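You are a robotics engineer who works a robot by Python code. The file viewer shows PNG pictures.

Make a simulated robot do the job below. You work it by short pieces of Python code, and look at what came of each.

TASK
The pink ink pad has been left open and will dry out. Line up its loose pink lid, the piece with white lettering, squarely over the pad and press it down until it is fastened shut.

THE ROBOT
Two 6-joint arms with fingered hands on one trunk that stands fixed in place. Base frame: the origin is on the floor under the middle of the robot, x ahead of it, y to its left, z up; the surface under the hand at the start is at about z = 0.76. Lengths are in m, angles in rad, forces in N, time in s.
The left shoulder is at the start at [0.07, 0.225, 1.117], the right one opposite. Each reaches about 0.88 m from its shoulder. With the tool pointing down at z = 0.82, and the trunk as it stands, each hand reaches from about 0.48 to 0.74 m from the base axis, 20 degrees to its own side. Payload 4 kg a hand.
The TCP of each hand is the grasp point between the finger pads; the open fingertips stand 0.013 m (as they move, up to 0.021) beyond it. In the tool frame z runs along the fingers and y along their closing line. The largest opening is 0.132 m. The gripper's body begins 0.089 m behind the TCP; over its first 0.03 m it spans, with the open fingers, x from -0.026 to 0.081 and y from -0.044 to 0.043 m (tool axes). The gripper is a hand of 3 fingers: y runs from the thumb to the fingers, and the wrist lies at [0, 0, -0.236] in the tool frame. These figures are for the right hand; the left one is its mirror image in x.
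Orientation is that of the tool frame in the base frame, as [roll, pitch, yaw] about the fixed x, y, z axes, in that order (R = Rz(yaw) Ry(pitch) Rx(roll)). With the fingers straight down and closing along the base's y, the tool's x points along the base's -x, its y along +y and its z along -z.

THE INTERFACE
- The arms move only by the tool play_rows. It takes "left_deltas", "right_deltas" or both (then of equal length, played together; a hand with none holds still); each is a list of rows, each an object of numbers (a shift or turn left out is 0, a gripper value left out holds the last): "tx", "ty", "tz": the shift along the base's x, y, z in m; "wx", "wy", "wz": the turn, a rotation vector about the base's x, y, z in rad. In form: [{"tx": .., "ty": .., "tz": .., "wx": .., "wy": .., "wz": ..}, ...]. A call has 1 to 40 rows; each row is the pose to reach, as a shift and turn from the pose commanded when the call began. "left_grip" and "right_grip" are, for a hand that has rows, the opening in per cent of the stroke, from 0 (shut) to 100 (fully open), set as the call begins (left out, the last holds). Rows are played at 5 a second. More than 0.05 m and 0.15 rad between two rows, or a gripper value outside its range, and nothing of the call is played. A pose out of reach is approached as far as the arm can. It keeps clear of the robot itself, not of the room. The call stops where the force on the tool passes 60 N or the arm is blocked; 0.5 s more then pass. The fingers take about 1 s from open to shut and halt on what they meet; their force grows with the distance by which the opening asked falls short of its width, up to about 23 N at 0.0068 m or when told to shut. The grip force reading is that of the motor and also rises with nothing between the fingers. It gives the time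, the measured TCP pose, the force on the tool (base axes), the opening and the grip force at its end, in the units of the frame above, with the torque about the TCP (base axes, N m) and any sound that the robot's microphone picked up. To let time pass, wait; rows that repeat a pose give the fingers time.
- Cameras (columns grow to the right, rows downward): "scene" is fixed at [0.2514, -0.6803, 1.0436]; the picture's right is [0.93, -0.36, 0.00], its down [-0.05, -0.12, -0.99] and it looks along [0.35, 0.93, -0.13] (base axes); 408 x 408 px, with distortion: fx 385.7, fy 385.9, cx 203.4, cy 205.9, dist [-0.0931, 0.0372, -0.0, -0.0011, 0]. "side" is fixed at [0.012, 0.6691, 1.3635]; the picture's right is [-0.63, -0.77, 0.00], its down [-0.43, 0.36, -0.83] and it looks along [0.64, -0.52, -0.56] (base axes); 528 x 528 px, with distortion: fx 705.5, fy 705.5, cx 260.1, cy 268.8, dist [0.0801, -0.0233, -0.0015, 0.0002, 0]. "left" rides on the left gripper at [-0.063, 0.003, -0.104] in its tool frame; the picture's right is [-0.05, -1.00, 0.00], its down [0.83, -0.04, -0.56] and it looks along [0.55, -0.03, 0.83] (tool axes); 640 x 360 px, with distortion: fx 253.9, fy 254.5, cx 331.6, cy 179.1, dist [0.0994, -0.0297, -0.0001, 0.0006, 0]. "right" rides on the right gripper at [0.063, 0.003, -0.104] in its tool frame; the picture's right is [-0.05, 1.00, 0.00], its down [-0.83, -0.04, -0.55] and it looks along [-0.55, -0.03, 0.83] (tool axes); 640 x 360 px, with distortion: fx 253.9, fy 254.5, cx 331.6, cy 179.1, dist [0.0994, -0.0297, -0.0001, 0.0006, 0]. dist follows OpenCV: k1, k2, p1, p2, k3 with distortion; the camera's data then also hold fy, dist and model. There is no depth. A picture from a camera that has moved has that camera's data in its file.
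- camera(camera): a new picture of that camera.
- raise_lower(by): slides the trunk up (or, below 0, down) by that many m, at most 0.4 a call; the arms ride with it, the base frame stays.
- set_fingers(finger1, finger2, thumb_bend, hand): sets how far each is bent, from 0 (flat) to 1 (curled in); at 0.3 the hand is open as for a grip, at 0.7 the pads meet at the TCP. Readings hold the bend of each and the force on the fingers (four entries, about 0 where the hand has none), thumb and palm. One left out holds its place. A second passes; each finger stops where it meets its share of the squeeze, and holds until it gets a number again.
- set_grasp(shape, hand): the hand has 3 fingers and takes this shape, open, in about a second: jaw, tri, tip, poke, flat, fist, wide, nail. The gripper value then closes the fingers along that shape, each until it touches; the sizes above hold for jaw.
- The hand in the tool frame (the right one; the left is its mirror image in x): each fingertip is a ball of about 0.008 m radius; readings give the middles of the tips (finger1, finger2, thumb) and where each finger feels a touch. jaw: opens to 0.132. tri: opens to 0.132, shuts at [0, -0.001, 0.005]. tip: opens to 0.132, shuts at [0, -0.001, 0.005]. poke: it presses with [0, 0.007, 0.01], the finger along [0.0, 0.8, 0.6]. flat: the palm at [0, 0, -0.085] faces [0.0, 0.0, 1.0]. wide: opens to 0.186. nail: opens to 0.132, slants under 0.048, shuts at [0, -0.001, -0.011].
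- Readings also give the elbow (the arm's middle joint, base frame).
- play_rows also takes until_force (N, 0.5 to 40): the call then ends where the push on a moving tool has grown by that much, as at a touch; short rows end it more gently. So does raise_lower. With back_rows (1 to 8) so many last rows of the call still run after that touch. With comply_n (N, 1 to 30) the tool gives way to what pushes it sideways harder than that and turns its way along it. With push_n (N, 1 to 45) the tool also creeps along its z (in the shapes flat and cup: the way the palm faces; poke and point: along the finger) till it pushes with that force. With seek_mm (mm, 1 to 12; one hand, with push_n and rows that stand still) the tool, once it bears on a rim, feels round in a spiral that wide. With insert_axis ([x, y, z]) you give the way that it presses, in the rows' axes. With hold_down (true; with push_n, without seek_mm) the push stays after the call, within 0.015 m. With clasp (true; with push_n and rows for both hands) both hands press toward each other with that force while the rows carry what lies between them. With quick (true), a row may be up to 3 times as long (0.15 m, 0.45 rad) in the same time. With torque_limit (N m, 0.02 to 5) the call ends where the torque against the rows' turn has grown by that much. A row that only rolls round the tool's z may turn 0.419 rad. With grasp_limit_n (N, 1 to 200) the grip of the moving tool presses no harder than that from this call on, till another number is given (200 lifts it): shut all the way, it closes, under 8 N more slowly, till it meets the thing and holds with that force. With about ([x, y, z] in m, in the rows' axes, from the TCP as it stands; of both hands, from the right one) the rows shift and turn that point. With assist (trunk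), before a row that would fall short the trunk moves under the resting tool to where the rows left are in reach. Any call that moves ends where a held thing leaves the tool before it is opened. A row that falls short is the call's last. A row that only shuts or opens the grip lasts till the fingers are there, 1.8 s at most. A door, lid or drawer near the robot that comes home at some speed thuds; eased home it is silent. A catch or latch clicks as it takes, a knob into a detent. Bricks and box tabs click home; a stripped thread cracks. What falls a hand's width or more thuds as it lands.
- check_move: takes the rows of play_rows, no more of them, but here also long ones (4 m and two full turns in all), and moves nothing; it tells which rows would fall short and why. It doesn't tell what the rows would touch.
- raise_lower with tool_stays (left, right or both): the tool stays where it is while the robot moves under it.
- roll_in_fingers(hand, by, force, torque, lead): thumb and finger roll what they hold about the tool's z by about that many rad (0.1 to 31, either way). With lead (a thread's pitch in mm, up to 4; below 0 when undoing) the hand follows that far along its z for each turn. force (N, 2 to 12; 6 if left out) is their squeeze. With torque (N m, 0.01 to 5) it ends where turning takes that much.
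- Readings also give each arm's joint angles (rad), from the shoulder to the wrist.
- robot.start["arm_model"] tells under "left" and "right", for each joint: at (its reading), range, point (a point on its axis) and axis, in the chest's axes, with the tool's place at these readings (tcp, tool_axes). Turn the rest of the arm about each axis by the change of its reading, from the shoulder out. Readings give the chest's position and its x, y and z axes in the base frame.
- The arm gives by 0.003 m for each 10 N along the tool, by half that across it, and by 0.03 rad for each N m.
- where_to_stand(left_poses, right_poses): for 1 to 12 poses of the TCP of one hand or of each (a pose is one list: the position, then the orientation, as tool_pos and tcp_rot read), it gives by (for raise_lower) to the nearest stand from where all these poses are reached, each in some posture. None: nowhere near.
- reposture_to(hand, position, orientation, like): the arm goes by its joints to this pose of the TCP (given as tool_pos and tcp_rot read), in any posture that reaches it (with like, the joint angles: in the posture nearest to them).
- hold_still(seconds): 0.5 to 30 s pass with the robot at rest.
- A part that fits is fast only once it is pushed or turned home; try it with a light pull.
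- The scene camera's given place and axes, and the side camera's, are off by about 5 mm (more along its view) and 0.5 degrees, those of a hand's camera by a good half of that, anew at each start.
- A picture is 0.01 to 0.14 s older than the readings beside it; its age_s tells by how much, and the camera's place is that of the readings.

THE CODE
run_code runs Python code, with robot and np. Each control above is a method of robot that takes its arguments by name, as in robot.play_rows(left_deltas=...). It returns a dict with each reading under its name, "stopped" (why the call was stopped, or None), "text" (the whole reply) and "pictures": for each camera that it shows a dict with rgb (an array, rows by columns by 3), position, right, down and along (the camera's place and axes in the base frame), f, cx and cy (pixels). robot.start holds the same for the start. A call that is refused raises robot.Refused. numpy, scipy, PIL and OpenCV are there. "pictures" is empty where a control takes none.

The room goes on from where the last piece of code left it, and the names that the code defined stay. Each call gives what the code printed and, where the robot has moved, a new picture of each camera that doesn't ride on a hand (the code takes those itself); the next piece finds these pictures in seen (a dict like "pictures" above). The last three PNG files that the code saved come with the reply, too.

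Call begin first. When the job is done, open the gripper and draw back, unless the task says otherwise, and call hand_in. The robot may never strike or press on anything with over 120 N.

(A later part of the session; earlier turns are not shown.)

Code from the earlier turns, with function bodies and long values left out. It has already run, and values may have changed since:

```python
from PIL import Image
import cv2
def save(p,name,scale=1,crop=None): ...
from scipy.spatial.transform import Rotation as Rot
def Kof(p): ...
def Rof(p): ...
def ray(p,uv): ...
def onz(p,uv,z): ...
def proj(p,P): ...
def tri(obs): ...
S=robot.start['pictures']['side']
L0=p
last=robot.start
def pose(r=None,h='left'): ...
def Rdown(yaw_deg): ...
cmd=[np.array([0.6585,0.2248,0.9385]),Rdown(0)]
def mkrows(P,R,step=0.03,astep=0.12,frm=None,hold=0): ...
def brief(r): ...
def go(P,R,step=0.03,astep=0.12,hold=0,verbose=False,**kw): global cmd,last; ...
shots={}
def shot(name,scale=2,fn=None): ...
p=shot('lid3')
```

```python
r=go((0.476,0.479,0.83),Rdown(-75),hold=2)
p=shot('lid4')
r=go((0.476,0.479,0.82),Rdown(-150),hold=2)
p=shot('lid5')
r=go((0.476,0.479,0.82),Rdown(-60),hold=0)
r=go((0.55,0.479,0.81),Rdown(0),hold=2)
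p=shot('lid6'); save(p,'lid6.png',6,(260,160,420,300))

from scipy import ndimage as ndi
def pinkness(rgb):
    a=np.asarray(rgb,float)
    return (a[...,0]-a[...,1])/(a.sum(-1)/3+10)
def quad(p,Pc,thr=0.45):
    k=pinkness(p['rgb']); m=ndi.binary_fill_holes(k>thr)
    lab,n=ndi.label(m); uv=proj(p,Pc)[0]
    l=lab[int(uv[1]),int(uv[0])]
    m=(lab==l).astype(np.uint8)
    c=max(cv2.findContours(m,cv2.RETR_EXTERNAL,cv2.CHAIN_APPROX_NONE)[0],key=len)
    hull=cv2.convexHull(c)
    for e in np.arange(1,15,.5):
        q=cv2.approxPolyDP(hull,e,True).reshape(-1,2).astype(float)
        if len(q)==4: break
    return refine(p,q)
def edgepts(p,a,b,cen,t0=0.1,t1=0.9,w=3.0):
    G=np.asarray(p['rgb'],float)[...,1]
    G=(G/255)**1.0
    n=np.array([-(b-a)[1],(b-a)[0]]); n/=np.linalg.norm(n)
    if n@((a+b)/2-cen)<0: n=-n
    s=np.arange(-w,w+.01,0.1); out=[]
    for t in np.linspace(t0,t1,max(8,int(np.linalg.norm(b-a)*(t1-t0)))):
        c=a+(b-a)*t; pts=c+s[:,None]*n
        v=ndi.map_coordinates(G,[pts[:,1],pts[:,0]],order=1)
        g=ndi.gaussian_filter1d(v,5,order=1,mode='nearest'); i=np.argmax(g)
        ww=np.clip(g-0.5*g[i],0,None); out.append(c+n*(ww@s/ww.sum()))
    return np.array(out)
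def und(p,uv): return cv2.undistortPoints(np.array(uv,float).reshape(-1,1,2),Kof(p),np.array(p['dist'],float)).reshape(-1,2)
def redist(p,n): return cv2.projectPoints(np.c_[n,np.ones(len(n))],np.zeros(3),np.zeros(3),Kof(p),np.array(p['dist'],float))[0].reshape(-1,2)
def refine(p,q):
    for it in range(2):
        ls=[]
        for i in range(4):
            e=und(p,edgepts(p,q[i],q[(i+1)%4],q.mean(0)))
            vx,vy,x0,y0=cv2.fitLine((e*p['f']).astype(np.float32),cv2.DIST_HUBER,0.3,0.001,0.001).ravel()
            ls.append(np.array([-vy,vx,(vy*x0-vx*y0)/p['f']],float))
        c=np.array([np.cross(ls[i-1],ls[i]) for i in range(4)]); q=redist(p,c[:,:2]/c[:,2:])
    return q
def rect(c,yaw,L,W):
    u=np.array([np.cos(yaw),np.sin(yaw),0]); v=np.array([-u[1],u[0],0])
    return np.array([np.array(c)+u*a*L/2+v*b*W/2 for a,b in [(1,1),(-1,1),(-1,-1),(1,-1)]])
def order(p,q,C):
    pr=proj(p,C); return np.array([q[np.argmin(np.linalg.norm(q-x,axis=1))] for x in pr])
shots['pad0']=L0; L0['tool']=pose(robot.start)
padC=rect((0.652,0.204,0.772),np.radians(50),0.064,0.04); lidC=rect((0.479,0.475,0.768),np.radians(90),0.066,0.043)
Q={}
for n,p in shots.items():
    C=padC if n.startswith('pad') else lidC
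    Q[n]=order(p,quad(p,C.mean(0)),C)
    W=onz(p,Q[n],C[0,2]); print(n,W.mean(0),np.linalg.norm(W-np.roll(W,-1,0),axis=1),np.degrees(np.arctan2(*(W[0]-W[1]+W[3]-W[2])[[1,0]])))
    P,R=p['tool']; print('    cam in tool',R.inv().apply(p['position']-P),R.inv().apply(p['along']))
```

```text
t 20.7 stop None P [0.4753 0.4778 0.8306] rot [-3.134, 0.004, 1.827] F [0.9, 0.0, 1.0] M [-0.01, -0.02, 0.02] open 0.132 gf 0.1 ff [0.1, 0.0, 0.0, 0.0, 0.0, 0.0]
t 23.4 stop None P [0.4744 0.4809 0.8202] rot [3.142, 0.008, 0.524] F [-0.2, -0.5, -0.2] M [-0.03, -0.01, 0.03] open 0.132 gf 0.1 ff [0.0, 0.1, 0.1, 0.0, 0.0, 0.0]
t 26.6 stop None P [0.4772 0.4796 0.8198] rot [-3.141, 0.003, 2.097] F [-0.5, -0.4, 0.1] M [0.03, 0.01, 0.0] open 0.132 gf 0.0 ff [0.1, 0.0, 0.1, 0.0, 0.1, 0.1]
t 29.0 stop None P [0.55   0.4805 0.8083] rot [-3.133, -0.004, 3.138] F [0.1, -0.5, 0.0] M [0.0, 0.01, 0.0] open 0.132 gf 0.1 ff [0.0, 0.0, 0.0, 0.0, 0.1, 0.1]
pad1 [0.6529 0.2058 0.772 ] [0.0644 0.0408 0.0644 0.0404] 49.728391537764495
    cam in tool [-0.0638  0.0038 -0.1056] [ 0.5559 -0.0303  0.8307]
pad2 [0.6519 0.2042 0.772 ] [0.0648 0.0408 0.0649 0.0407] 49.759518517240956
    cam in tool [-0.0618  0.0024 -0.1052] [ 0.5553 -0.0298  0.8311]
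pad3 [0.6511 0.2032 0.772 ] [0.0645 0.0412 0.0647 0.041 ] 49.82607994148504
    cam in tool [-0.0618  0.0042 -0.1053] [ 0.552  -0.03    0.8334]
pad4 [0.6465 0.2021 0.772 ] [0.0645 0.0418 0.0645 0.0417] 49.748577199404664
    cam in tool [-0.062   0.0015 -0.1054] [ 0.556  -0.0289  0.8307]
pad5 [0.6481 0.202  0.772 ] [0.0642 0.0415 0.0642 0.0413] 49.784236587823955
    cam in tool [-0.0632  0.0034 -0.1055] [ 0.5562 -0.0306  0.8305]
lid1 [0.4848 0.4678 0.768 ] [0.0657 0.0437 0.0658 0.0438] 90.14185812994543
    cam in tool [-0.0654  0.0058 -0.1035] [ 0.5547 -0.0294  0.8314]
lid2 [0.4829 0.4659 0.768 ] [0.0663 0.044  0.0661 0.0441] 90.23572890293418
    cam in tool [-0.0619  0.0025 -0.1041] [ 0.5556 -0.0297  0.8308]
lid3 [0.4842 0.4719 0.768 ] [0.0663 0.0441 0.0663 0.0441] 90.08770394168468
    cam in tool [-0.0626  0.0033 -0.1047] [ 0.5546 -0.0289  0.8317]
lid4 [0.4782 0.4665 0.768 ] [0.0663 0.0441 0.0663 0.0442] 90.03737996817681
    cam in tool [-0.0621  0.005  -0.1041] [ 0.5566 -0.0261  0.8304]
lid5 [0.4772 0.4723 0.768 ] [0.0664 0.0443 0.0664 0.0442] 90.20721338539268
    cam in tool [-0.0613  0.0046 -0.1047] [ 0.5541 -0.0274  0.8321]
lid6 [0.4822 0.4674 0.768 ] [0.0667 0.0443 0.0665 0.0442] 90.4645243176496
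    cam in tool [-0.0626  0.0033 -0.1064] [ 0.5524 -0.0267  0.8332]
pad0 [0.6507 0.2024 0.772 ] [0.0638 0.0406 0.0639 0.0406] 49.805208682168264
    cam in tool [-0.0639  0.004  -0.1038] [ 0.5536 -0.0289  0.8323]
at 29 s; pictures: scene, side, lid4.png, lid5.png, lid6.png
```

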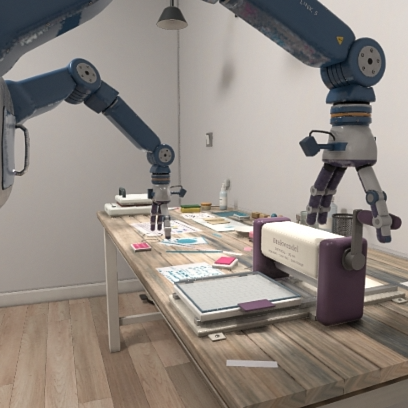

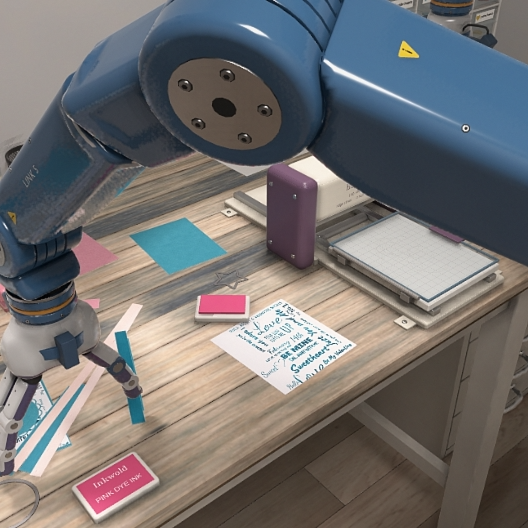

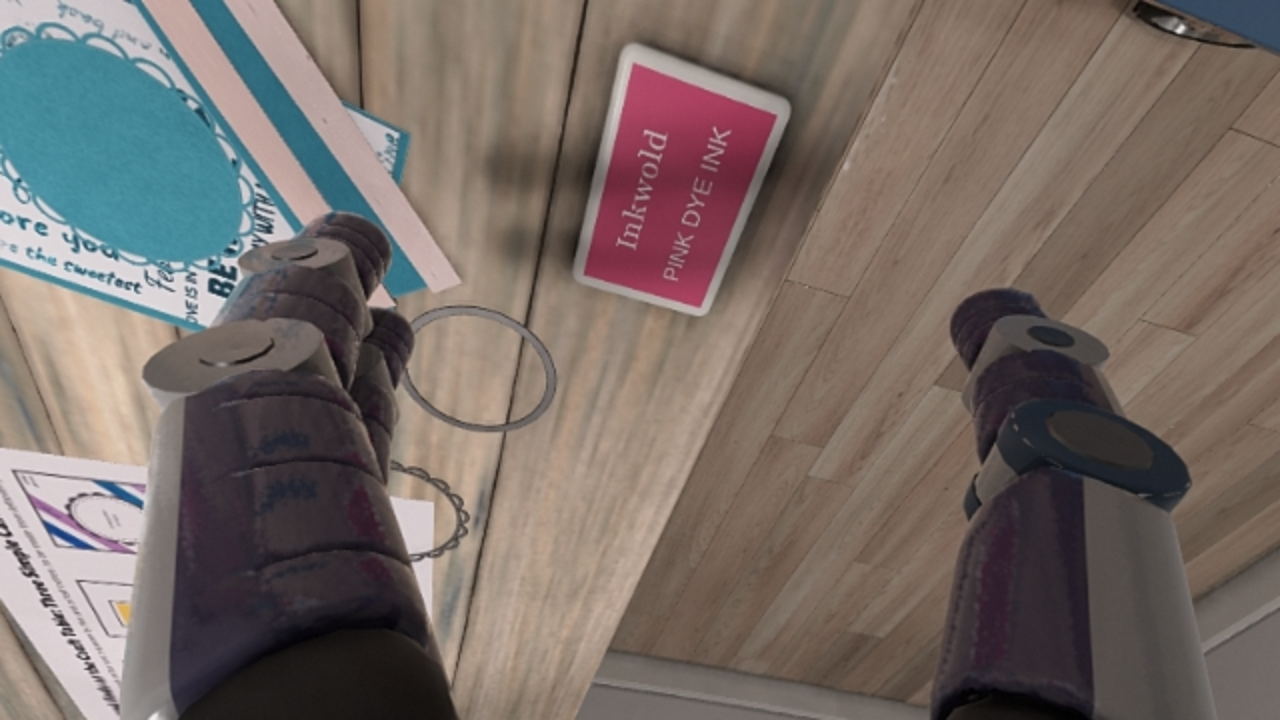

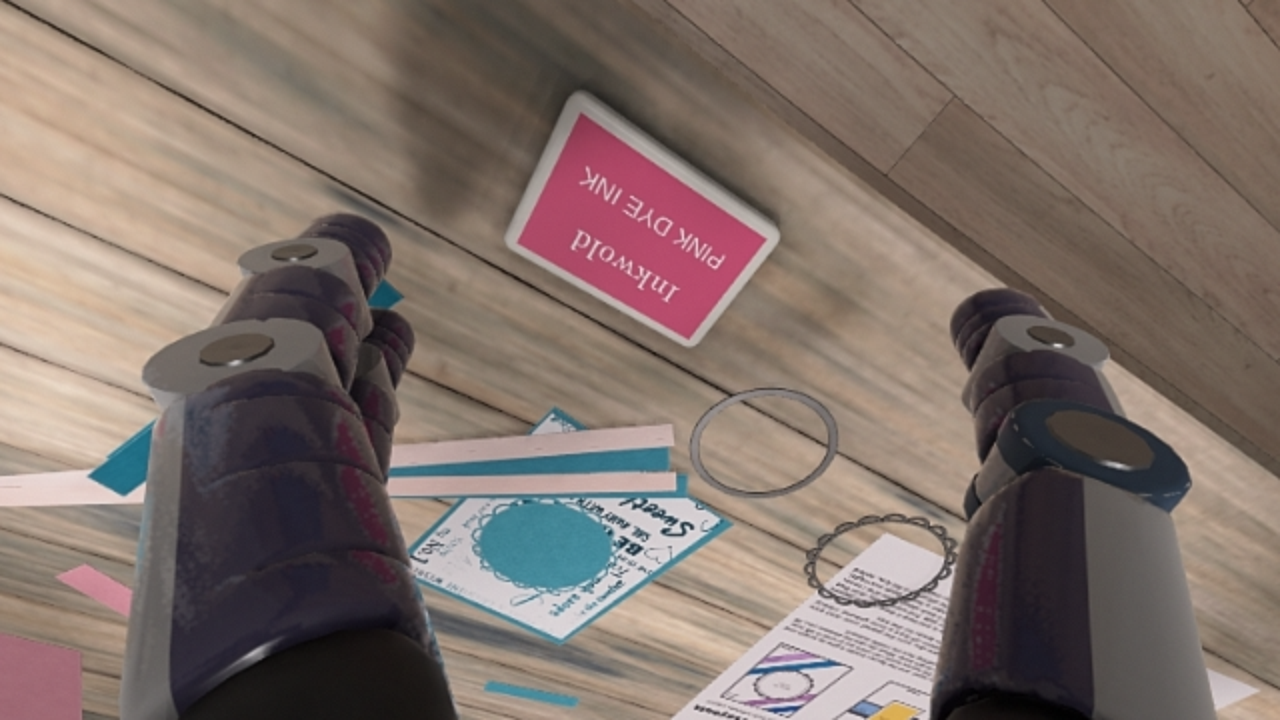

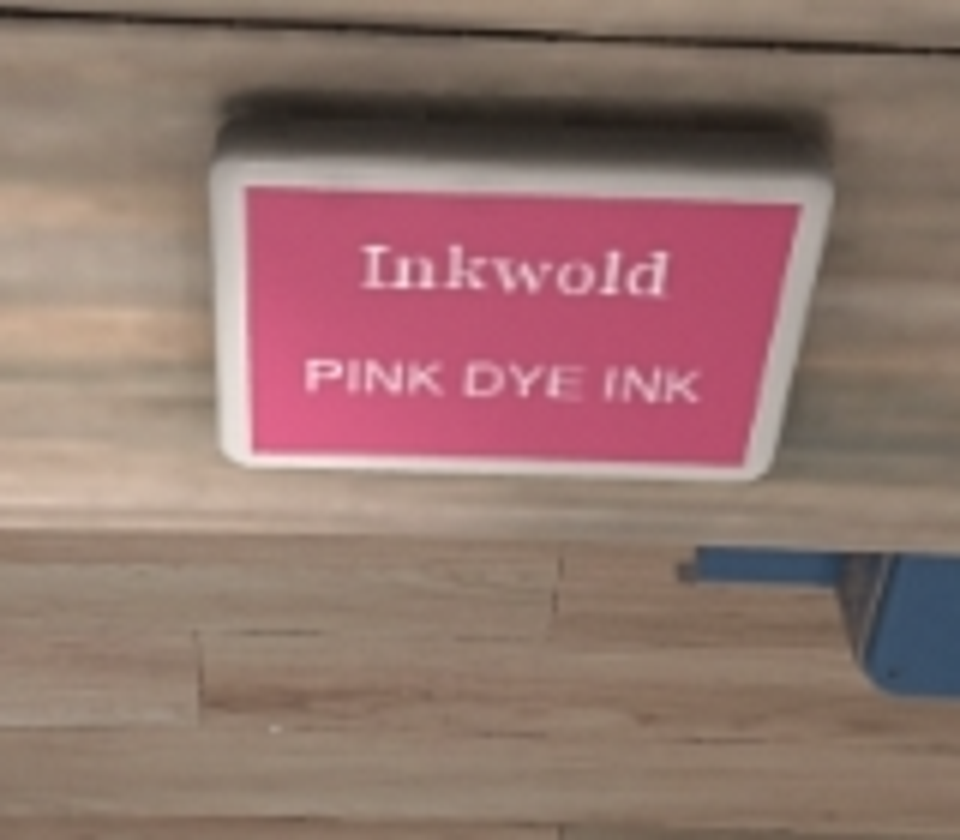

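```python
from scipy.optimize import least_squares
cm={'pad0':((0.6585,0.2248,0.9385),0),'pad1':((0.652,0.204,0.88),50),'pad2':((0.652,0.204,0.815),50),'pad3':((0.652,0.204,0.815),5),'pad4':((0.652,0.204,0.815),-40),'pad5':((0.652,0.204,0.87),-40),
'lid1':((0.476,0.479,0.87),0),'lid2':((0.476,0.479,0.815),0),'lid3':((0.476,0.479,0.815),75),'lid4':((0.476,0.479,0.83),-75),'lid5':((0.476,0.479,0.82),-150),'lid6':((0.55,0.479,0.81),0)}
for n,(P,y) in cm.items():
    shots[n]['cmd']=(np.array(P),Rdown(y))
    p=shots[n]; R=Rdown(y); print(n,R.inv().apply(p['position']-P),(p['tool'][0]-P)*1000, R.inv().apply(p['along']))
Rc0=Rot.from_matrix([ (p['cmd'][1].inv()*Rot.from_matrix(Rof(p))).as_matrix() for p in shots.values()]).mean()
tc0=np.mean([p['cmd'][1].inv().apply(p['position']-p['cmd'][0]) for p in shots.values()],0); print(tc0,Rc0.as_matrix())
def toolfromcam(p):
    R=Rot.from_matrix(Rof(p))*Rc0.inv(); return p['position']-R.apply(tc0),R
def mkcam(P,R,he,base=L0):
    q={k:base[k] for k in ['f','fy','cx','cy','dist']}
    M=(R*Rot.from_rotvec(he[3:])*Rc0).as_matrix()
    q.update(position=P+R.apply(tc0+he[:3]),right=M[:,0],down=M[:,1],along=M[:,2]); return q
names=list(cm)
def res(x,src):
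    he=x[:6]; out=[he[:3]/0.003,he[3:]/0.006]
    for i,n in enumerate(names):
        p=shots[n]; d=x[18+6*i:24+6*i]
        P,R={'cam':toolfromcam(p),'tool':p['tool'],'cmd':p['cmd']}[src]
        c=mkcam(P+d[:3],Rot.from_rotvec(d[3:])*R,he)
        o=x[6:12] if n.startswith('pad') else x[12:18]
        out+= [(proj(c,rect(o[:3],*o[3:]))-Q[n]).ravel()/0.25,d[:3]/0.0006,d[3:]/0.003]
    return np.concatenate(out)
x0=np.r_[np.zeros(6),0.65,0.204,0.772,np.radians(50),0.064,0.041,0.48,0.47,0.768,np.radians(90),0.066,0.044,np.zeros(6*len(names))]
sol={}
for src in ['cam','tool','cmd']:
    s=least_squares(res,x0,args=(src,),x_scale=0.001); sol[src]=s.x
    sd=np.sqrt(np.diag(np.linalg.inv(s.jac.T@s.jac)))
    print(src,s.cost,'\n he',s.x[:6],'\n pad',s.x[6:12],np.degrees(s.x[9]),'\n lid',s.x[12:18],np.degrees(s.x[15]))
print(sd[:18])
```

```text
pad0 [-0.0637  0.0035 -0.1037] [-0.4 -0.5  0. ] [ 0.5553 -0.0291  0.8312]
pad1 [-0.0633  0.0031 -0.1051] [-0.1 -0.4 -0.6] [ 0.555  -0.0267  0.8314]
pad2 [-0.0603  0.0035 -0.1042] [-2.1 -0.1 -1.1] [ 0.5545 -0.0262  0.8318]
pad3 [-0.0627  0.0044 -0.1044] [ 0.6  0.4 -0.7] [ 0.5543 -0.0291  0.8319]
pad4 [-0.0612  0.0028 -0.1063] [0.4 1.2 0.7] [ 0.5535 -0.03    0.8323]
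pad5 [-0.0626  0.0025 -0.1059] [-0.8 -0.6  0.2] [ 0.5537 -0.0316  0.8321]
lid1 [-0.0655  0.0054 -0.1035] [-0.4 -0.5  0.3] [ 0.5589 -0.0304  0.8286]
lid2 [-0.0626  0.0041 -0.1038] [0.2 1.5 0. ] [ 0.5598 -0.0307  0.828 ]
lid3 [-0.0631  0.0033 -0.1046] [ 0.1  0.7 -0.2] [ 0.5529 -0.0282  0.8328]
lid4 [-0.0627  0.0044 -0.1049] [-0.7 -1.2  0.6] [ 0.5534 -0.0293  0.8324]
lid5 [-0.0609  0.0023 -0.1054] [-1.6  1.9  0.2] [ 0.5474 -0.0279  0.8365]
lid6 [-0.063   0.0055 -0.1044] [ 0.   1.5 -1.7] [ 0.5558 -0.0319  0.8307]
[-0.0626  0.0037 -0.1047] [[-0.0518  0.8305  0.5546]
 [-0.9987 -0.0427 -0.0293]
 [-0.0006 -0.5553  0.8316]]
cam 26.52872046603777 
 he [ 0.004   0.0038  0.0004  0.0025 -0.0037 -0.0019] 
 pad [0.6485 0.2058 0.7751 0.8712 0.063  0.0401] 49.91376845196555 
 lid [0.4808 0.4704 0.7694 1.5752 0.0654 0.0435] 90.25047653408151
tool 30.265696244364676 
 he [ 0.0042  0.0033  0.0002 -0.0016 -0.0071 -0.003 ] 
 pad [0.6487 0.2063 0.7735 0.8716 0.0633 0.0403] 49.94060006375597 
 lid [0.4797 0.4701 0.7673 1.5775 0.0662 0.0441] 90.38657583312516
cmd 24.464712009742698 
 he [ 0.0043  0.0036  0.0001  0.0029 -0.0086  0.0004] 
 pad [0.6495 0.206  0.7742 0.866  0.0632 0.0402] 49.61991324902737 
 lid [0.4807 0.4696 0.7689 1.5753 0.0656 0.0436] 90.26076420309049
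[0.0006 0.0006 0.003  0.0026 0.0024 0.0051 0.0004 0.0003 0.0032 0.0053
 0.0004 0.0003 0.0003 0.0003 0.0032 0.0052 0.0004 0.0003]
at 29 s; pictures: none, as the robot has not moved
```

```python
x=sol['cmd']; HE=x[:6].copy(); PAD=x[6:12].copy(); LID=x[12:18].copy()
cams={}
for i,n in enumerate(names):
    d=x[18+6*i:24+6*i]; P,R=shots[n]['cmd']; cams[n]=mkcam(P+d[:3],Rot.from_rotvec(d[3:])*R,HE); cams[n]['rgb']=shots[n]['rgb']
def ortho(c,cen,yaw,z,half=(0.05,0.04),res=0.0002):
    u=np.array([np.cos(yaw),np.sin(yaw),0]); v=np.array([u[1],-u[0],0])
    a,b=np.meshgrid(np.arange(-half[0],half[0],res),np.arange(-half[1],half[1],res))
    P=np.r_[cen[:2],z]+a[...,None]*u+b[...,None]*v
    uv=proj(c,P.reshape(-1,3)).reshape(*a.shape,2).astype(np.float32)
    return cv2.remap(np.asarray(c['rgb']).astype(np.uint8),uv[...,0],uv[...,1],cv2.INTER_CUBIC)
def hp(im):
    g=im.astype(float).mean(-1); return g-ndi.gaussian_filter(g,8)
for a,b,cen in [('pad2','pad4',(0.57,0.19)),('pad1','pad5',(0.57,0.19)),('lid2','lid5',(0.535,0.53)),('lid3','lid4',(0.535,0.49))]:
    sc=[]; zs=np.arange(0.75,0.768,0.0005)
    for z in zs:
        A=hp(ortho(cams[a],np.array(cen),0,z,(0.02,0.03),0.0004));B=hp(ortho(cams[b],np.array(cen),0,z,(0.02,0.03),0.0004))
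        sc.append(np.corrcoef(A.ravel(),B.ravel())[0,1])
    print(a,b,zs[np.argmax(sc)],max(sc))
ims=[ortho(cams[n],LID[:3],LID[3],LID[2]) for n in ['lid2','lid3','lid5','lid6']]
def grid(im):
    im=im.copy(); h,w=im.shape[:2]
    for k in range(0,w,25): im[h//2-4:h//2+4,k]=0
    for k in range(0,h,25): im[k,w//2-4:w//2+4]=0
    return im
ims=list(map(grid,ims))
Image.fromarray(np.vstack([np.hstack(ims[:2]),np.hstack(ims[2:])])).save('lido.png')
ims=[grid(ortho(cams[n],PAD[:3],PAD[3],PAD[2]-0.005)) for n in ['pad2','pad3','pad4','pad1']]
Image.fromarray(np.vstack([np.hstack(ims[:2]),np.hstack(ims[2:])])).save('pado.png')
save(seen['side'],'s.png',10,(180,280,270,340))
```

```text
pad2 pad4 0.7604999999999988 0.8684267923659451
pad1 pad5 0.7604999999999988 0.8458435997255168
lid2 lid5 0.7599999999999989 0.46056893180352143
lid3 lid4 0.7604999999999988 0.9150962004222742
at 29 s; pictures: lido.png, pado.png, s.png
```

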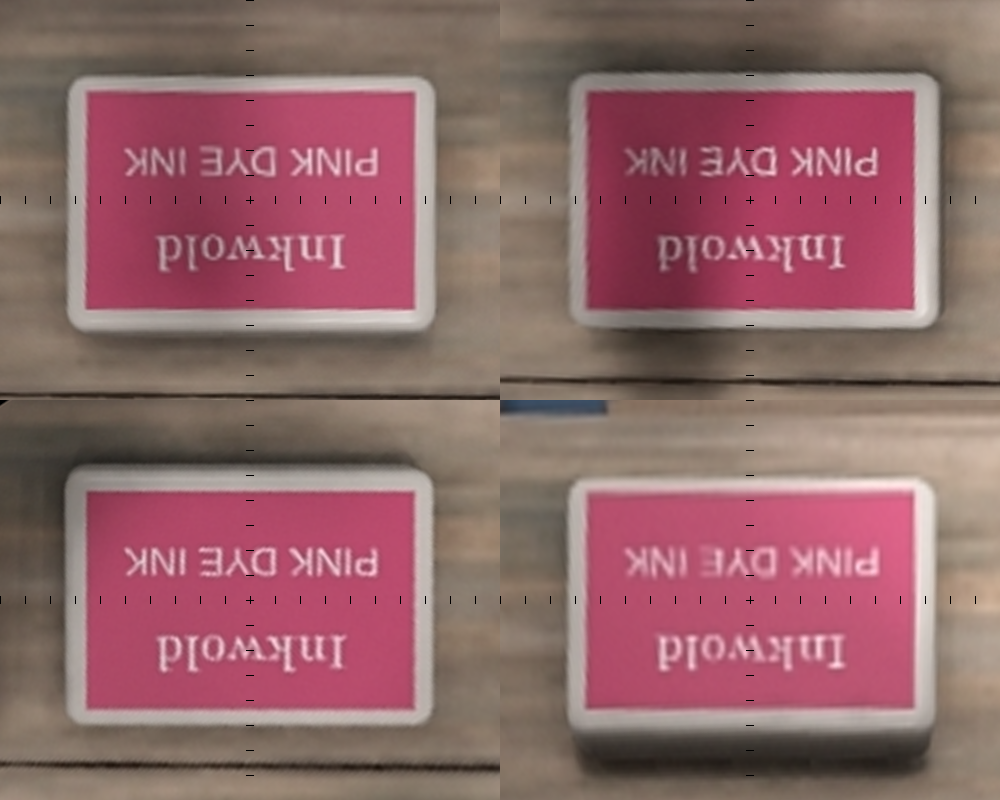

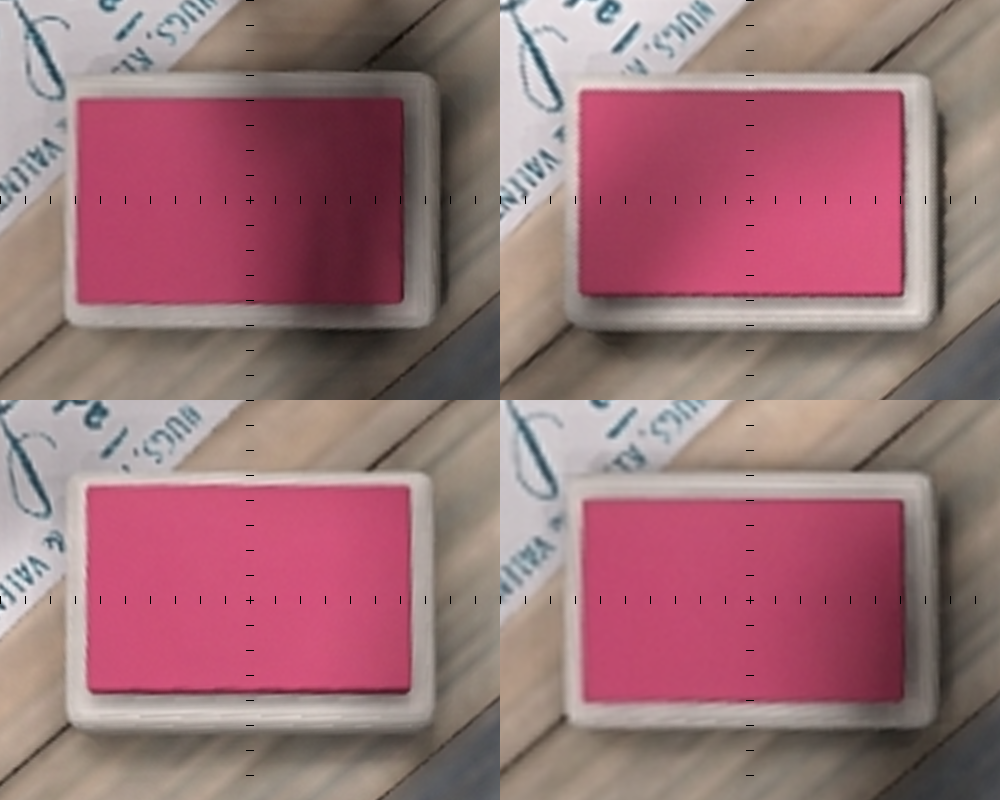

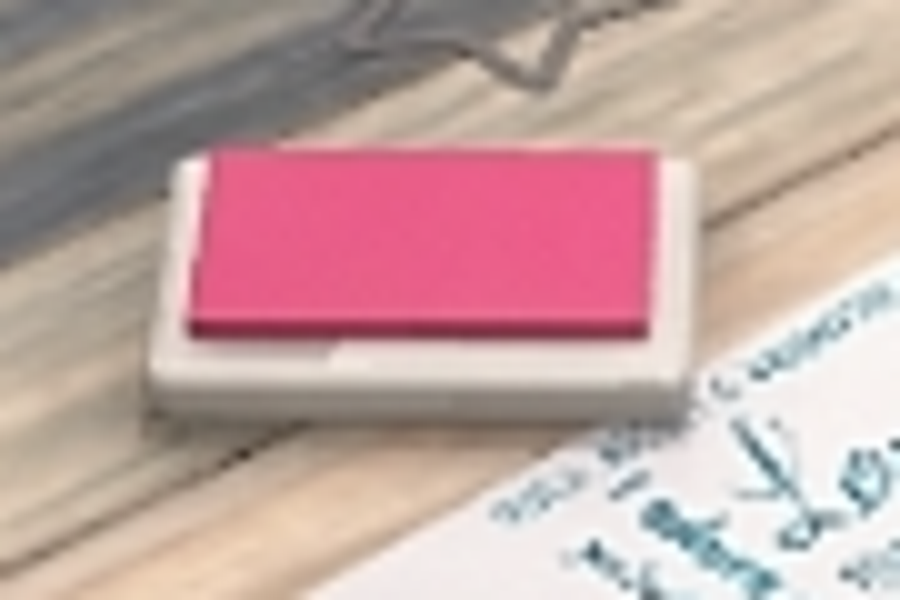

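```python
r=go((0.56,0.33,0.85),Rdown(-40),hold=1)
ims=[]
for g in (62,54,46,37):
    r=go(cmd[0],cmd[1],hold=3,left_grip=g)
    print(g,r['left_bend'],r['left_fingertips'])
    s=robot.camera(camera='side')['pictures']['side']
    u,v=proj(s,cmd[0]+[0,0,0.03])[0].astype(int)
    ims.append(np.array(Image.fromarray(s['rgb']).crop((u-60,v-60,u+60,v+60)).resize((480,480),Image.BICUBIC)))
Image.fromarray(np.vstack([np.hstack(ims[:2]),np.hstack(ims[2:])])).save('f.png')
p=shot('f1')
```

```text
t 31.1 stop None P [0.561  0.3305 0.8497] rot [3.141, 0.001, 2.442] F [0.8, -0.4, -0.2] M [0.0, -0.02, 0.01] open 0.132 gf 0.1 ff [0.1, 0.0, 0.0, 0.1, 0.0, 0.0]
t 33.1 stop None P [0.5609 0.3309 0.8495] rot [3.141, -0.001, 2.441] F [-0.1, -0.1, -0.5] M [0.01, 0.01, 0.0] open 0.0804 gf 0.1 ff [0.0, 0.0, 0.0, 0.0, 0.0, 0.1]
62 [0.45, 0.45, 0.46] [[-0.0123, 0.0477, 0.0049], [0.012, 0.0487, 0.0052], [-0.0001, -0.0506, 0.0033]]
t 34.5 stop None P [0.5609 0.3309 0.8495] rot [3.141, -0.001, 2.441] F [-0.1, 0.4, -0.1] M [-0.02, 0.07, -0.01] open 0.0704 gf 0.0 ff [0.1, 0.0, 0.1, 0.1, 0.0, 0.0]
54 [0.49, 0.49, 0.49] [[-0.0116, 0.0426, 0.0048], [0.0113, 0.0431, 0.0053], [-0.0002, -0.0448, 0.0037]]
t 35.7 stop None P [0.5609 0.3309 0.8495] rot [3.141, -0.001, 2.441] F [-0.4, 0.1, 0.1] M [0.01, 0.0, 0.03] open 0.0605 gf 0.1 ff [0.0, 0.1, 0.1, 0.0, 0.1, 0.0]
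46 [0.52, 0.52, 0.51] [[-0.0123, 0.0376, 0.0052], [0.0119, 0.0379, 0.0049], [-0.0003, -0.0388, 0.0047]]
t 37.1 stop None P [0.5609 0.3309 0.8495] rot [3.141, -0.001, 2.441] F [0.5, -0.2, -0.4] M [-0.01, 0.01, -0.04] open 0.0483 gf 0.0 ff [0.0, 0.1, 0.0, 0.0, 0.0, 0.1]
37 [0.55, 0.55, 0.55] [[-0.0118, 0.0321, 0.0041], [0.0124, 0.0324, 0.005], [-0.0005, -0.0328, 0.0039]]
at 37 s; pictures: scene, side, f.png, f1.png
```

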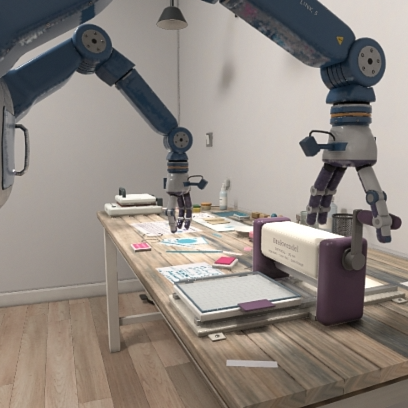

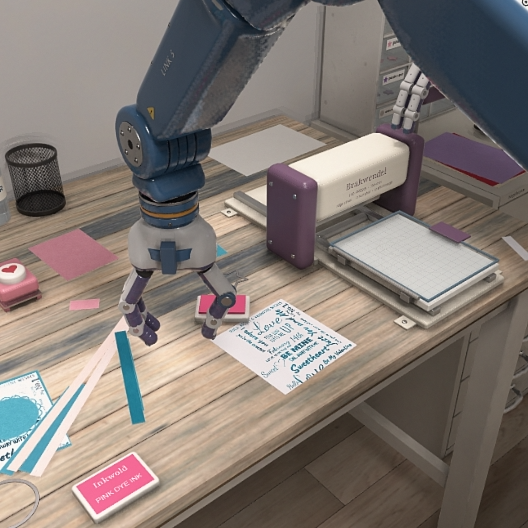

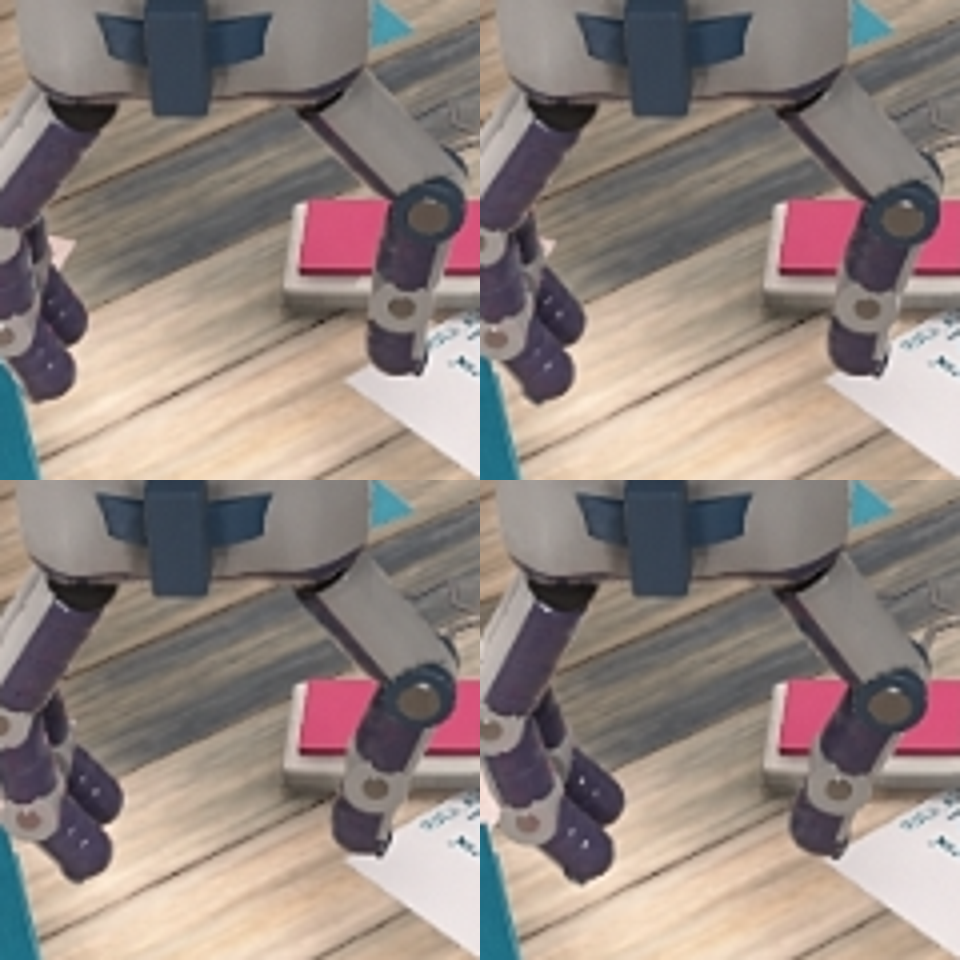

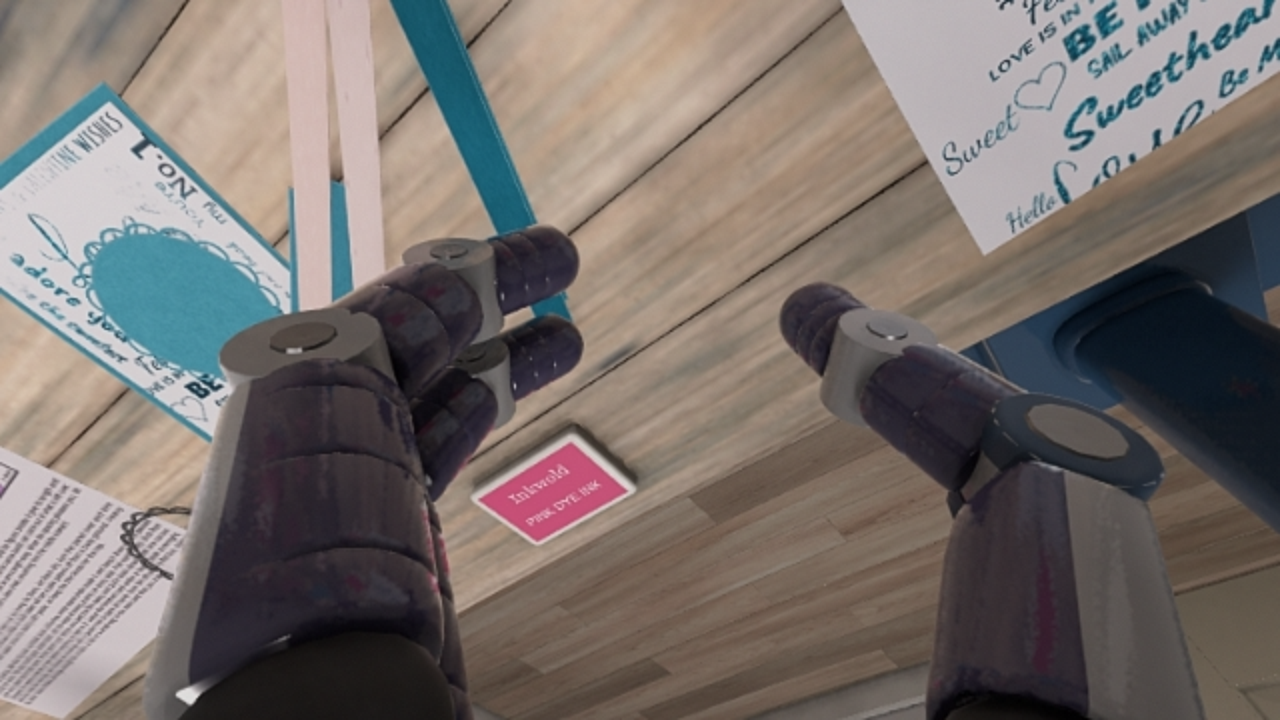

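```python
print('ring near',onz(cams['lid1'],np.array([(460,105),(500,90),(520,60)])/2,0.7605))
r=go((0.4805,0.470,0.83),Rdown(0.3),left_grip=66)
r=go((0.4805,0.470,0.789),Rdown(0.3),step=0.015,hold=2)
def nowcam(name=None):
    p=robot.camera(camera='left')['pictures']['left']
    P1,R1=pose(last);P2,R2=toolfromcam(p)
    c=mkcam((P1+P2)/2,Rot.concatenate([R1,R2]).mean(),HE); c['rgb']=p['rgb']; c['tool']=((P1+P2)/2,Rot.concatenate([R1,R2]).mean())
    if name: shots[name]=c
    return c
c=nowcam('g0'); save(c,'g0.png',3,(160,60,520,300))
C=rect(LID[:3],*LID[3:]); q=order(c,quad(c,LID[:3]),C); W=onz(c,q,LID[2]); print(W.mean(0),np.linalg.norm(W-np.roll(W,-1,0),axis=1),np.degrees(np.arctan2(*(W[0]-W[1]+W[3]-W[2])[[1,0]])),c['tool'][0])
print(r['left_fingertips'])
```

```text
ring near [[0.5022 0.5592 0.7605]
 [0.5081 0.5439 0.7605]
 [0.5178 0.5355 0.7605]]
t 38.9 stop None P [0.4794 0.4693 0.8292] rot [-3.134, 0.0, -3.139] F [0.6, 0.5, -0.1] M [0.03, 0.01, 0.0] open 0.0864 gf 0.0 ff [0.0, 0.0, 0.0, 0.1, 0.0, 0.1]
t 40.7 stop None P [0.4789 0.4699 0.7886] rot [-3.138, -0.005, -3.134] F [-0.1, 0.3, -1.0] M [0.01, -0.02, 0.02] open 0.0864 gf 0.1 ff [0.1, 0.0, 0.0, 0.0, 0.1, 0.0]
[0.4796 0.4693 0.7689] [0.0658 0.0437 0.0657 0.0435] 90.08176782604504 [0.4794 0.4701 0.7891]
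[[-0.0126, 0.0523, 0.0052], [0.012, 0.052, 0.0056], [0.0004, -0.0521, 0.0038]]
at 41 s; pictures: scene, side, g0.png
```

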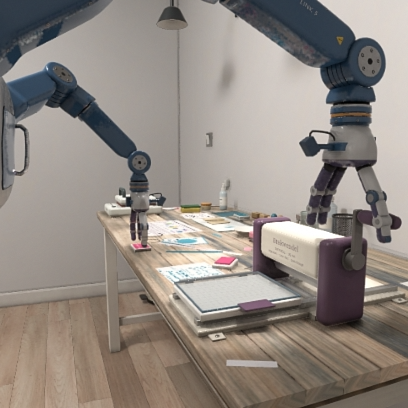

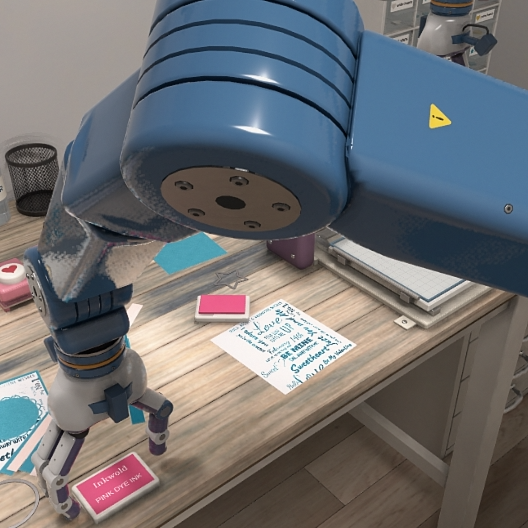

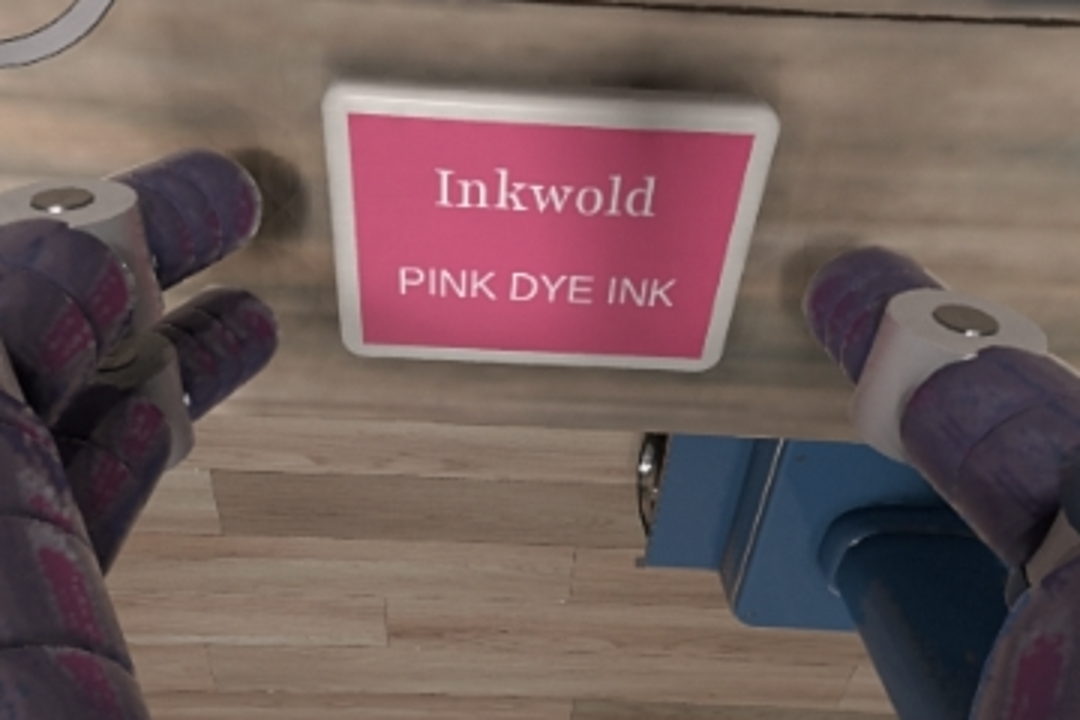

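```python
Rg=Rot.from_rotvec([0.012,0,0])*Rdown(0.3)
r=go((0.4805,0.4695,0.779),Rg,step=0.005,hold=1)
r=go((0.4805,0.4695,0.768),Rg,step=0.001,until_force=2.5,verbose=True)
c=nowcam('g1'); save(c,'g1.png',3,(160,60,520,300))
```

```text
t 41.7 stop None P [0.4815 0.4694 0.7777] rot [3.129, -0.002, -3.139] F [-0.9, -0.3, 0.5] M [-0.03, -0.01, 0.04] open 0.0864 gf 0.0 ff [0.1, 0.1, 0.0, 0.1, 0.0, 0.0]
STOPPED: stopped in row 8 (left hand): the force on the tool changed by as much as was asked; the commanded pose now lies on the row's line, as far along as the tool got
t 43.8 stop stopped in row 8 (left hand): the force on the tool changed by as much as was asked; the commanded pose now lies on the row's line, as far along as the tool got P [0.4796 0.4704 0.7735] rot [3.132, -0.002, -3.138] F [0.3, -0.1, 0.7] M [-0.08, -0.02, -0.01] open 0.0868 gf 0.0 ff [0.0, 0.0, 0.0, 0.1, 1.2, 0.0]
time: 43.8
left_tool_pos: [0.4796, 0.4704, 0.7735]
left_tcp_rot: [3.132, -0.002, -3.138]
left_contact_force: [0.3, -0.1, 0.7]
left_moment: [-0.08, -0.02, -0.01]
left_opening: 0.0868
left_gripper_force: 0.0
left_shape: jaw
left_bend: [0.44, 0.44, 0.44]
left_finger forces: [0.0, 0.0, 0.0, 0.1, 1.2, 0.0]
left_fingertips: [[-0.0126, 0.0523, 0.0052], [0.012, 0.052, 0.0056], [0.0004, -0.0521, 0.0038]]
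left_touch: [-, -, [-0.0009, -0.0577, 0.0129]]
left_joint angles: [2.374, 0.876, 0.0, 1.688, -0.995, -0.716, 1.724]
left_elbow: [0.2347, 0.4752, 1.2436]
right_tool_pos: [0.6585, -0.2258, 0.9399]
right_tcp_rot: [3.141, -0.002, -3.141]
right_contact_force: [0.2, 0.0, 0.0]
right_moment: [0.01, -0.01, 0.04]
right_opening: 0.132
right_gripper_force: 0.0
right_shape: jaw
right_bend: [0.3, 0.3, 0.3]
right_finger forces: [0.1, 0.1, 0.1, 0.1, 0.1, 0.0]
right_fingertips: [[0.0111, 0.0739, 0.0058], [-0.0119, 0.0745, 0.0053], [-0.0001, -0.0744, 0.0045]]
right_joint angles: [2.258, 0.0, 0.0, 1.138, 0.0, -1.107, -1.571]
right_elbow: [0.3381, -0.2246, 1.2981]
left joints allow a turn about the tool's z of: [4.538, -1.222]
trunk travel left (down, up): [-0.65, 0.19]
chest position: [0.0208, -0.0003, 1.1168]
chest axes: [[0.9998, 0.0, -0.0191], [0.0, 1.0, 0.0], [0.0191, 0.0, 0.9998]]
stopped in row 8 (left hand): the force on the tool changed by as much as was asked; the commanded pose now lies on the row's line, as far along as the tool got
at 44 s; pictures: scene, side, g1.png
```

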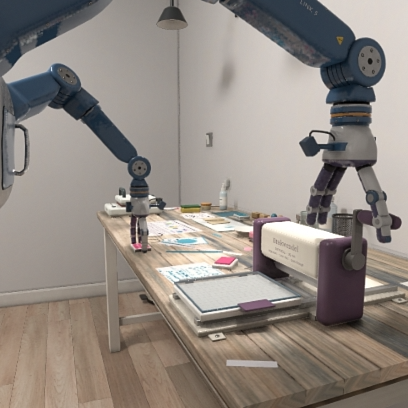

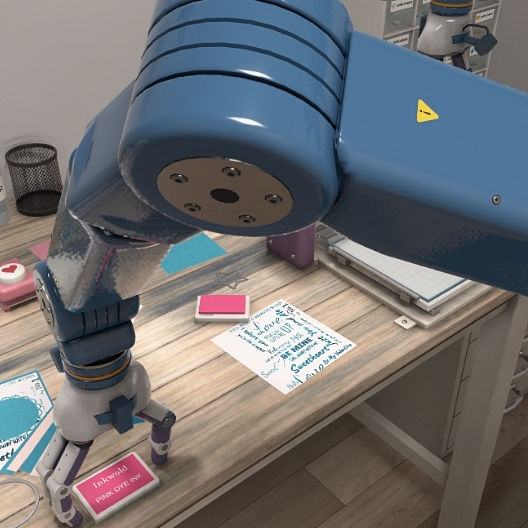

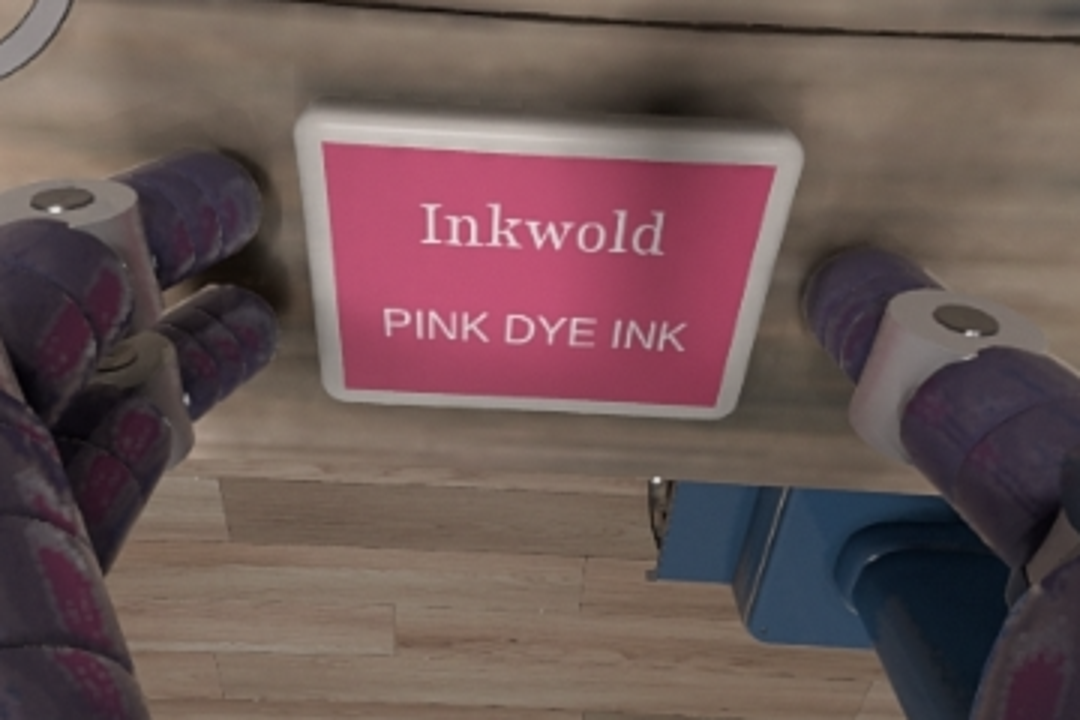

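```python
cmd=[np.array([0.4805,0.4695,0.7733]),Rg]
Rg=Rot.from_rotvec([0.002,0,0])*Rdown(0.3)
r=go(cmd[0],Rg,hold=2,push_n=2.5)
print(r.get('left_touch'))
r=go(cmd[0],Rg,hold=7,push_n=2.5,left_grip=0,grasp_limit_n=7,verbose=True)
c=nowcam('g2'); save(c,'g2.png',3,(160,60,520,300))
```

```text
t 44.6 stop None P [0.4806 0.4694 0.7735] rot [3.136, -0.001, -3.132] F [-0.7, 0.5, 2.7] M [0.13, 0.03, 0.01] open 0.088 gf 0.0 ff [1.4, 1.1, 0.0, 0.0, 0.1, 0.0]
[[-0.0116, 0.0542, 0.0145], [0.0111, 0.0549, 0.0141], None]
t 46.9 stop None P [0.4808 0.4692 0.7739] rot [3.136, -0.001, -3.132] F [-0.2, 0.3, 3.6] M [0.09, -0.01, 0.04] open 0.0684 gf 6.6 ff [5.0, 5.3, 0.1, 0.0, 7.7, 0.0]
time: 46.9
left_tool_pos: [0.4808, 0.4692, 0.7739]
left_tcp_rot: [3.136, -0.001, -3.132]
left_contact_force: [-0.2, 0.3, 3.6]
left_mean force: [-0.09, 0.34, 2.35]
left_moment: [0.09, -0.01, 0.04]
left_opening: 0.0684
left_gripper_force: 6.6
left_shape: jaw
left_bend: [0.52, 0.52, 0.46]
left_finger forces: [5.0, 5.3, 0.1, 0.0, 7.7, 0.0]
left_fingertips: [[-0.0113, 0.0384, 0.0051], [0.0119, 0.0376, 0.0039], [0.0006, -0.0503, 0.0037]]
left_touch: [[-0.0115, 0.0331, 0.0082], [0.0107, 0.0331, 0.0076], [-0.0001, -0.0431, 0.0053]]
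left_joint angles: [2.37, 0.876, 0.0, 1.682, -0.979, -0.716, 1.716]
left_elbow: [0.2347, 0.4752, 1.2436]
right_tool_pos: [0.6583, -0.2262, 0.9401]
right_tcp_rot: [3.141, -0.002, -3.141]
right_contact_force: [0.0, 0.0, 0.2]
right_mean force: [-0.03, -0.06, 0.11]
right_moment: [0.01, 0.02, -0.05]
right_opening: 0.132
right_gripper_force: 0.0
right_shape: jaw
right_bend: [0.3, 0.3, 0.3]
right_finger forces: [0.1, 0.0, 0.0, 0.1, 0.0, 0.0]
right_fingertips: [[0.0111, 0.0739, 0.0058], [-0.0119, 0.0745, 0.0053], [-0.0001, -0.0744, 0.0045]]
right_joint angles: [2.258, 0.0, 0.0, 1.138, 0.0, -1.107, -1.571]
right_elbow: [0.3381, -0.2246, 1.2981]
left joints allow a turn about the tool's z of: [4.538, -1.396]
trunk travel left (down, up): [-0.65, 0.19]
chest position: [0.0204, -0.0007, 1.1168]
chest axes: [[0.9998, 0.0, -0.0187], [0.0, 1.0, 0.0005], [0.0187, -0.0005, 0.9998]]
at 47 s; pictures: scene, side, g2.png
```

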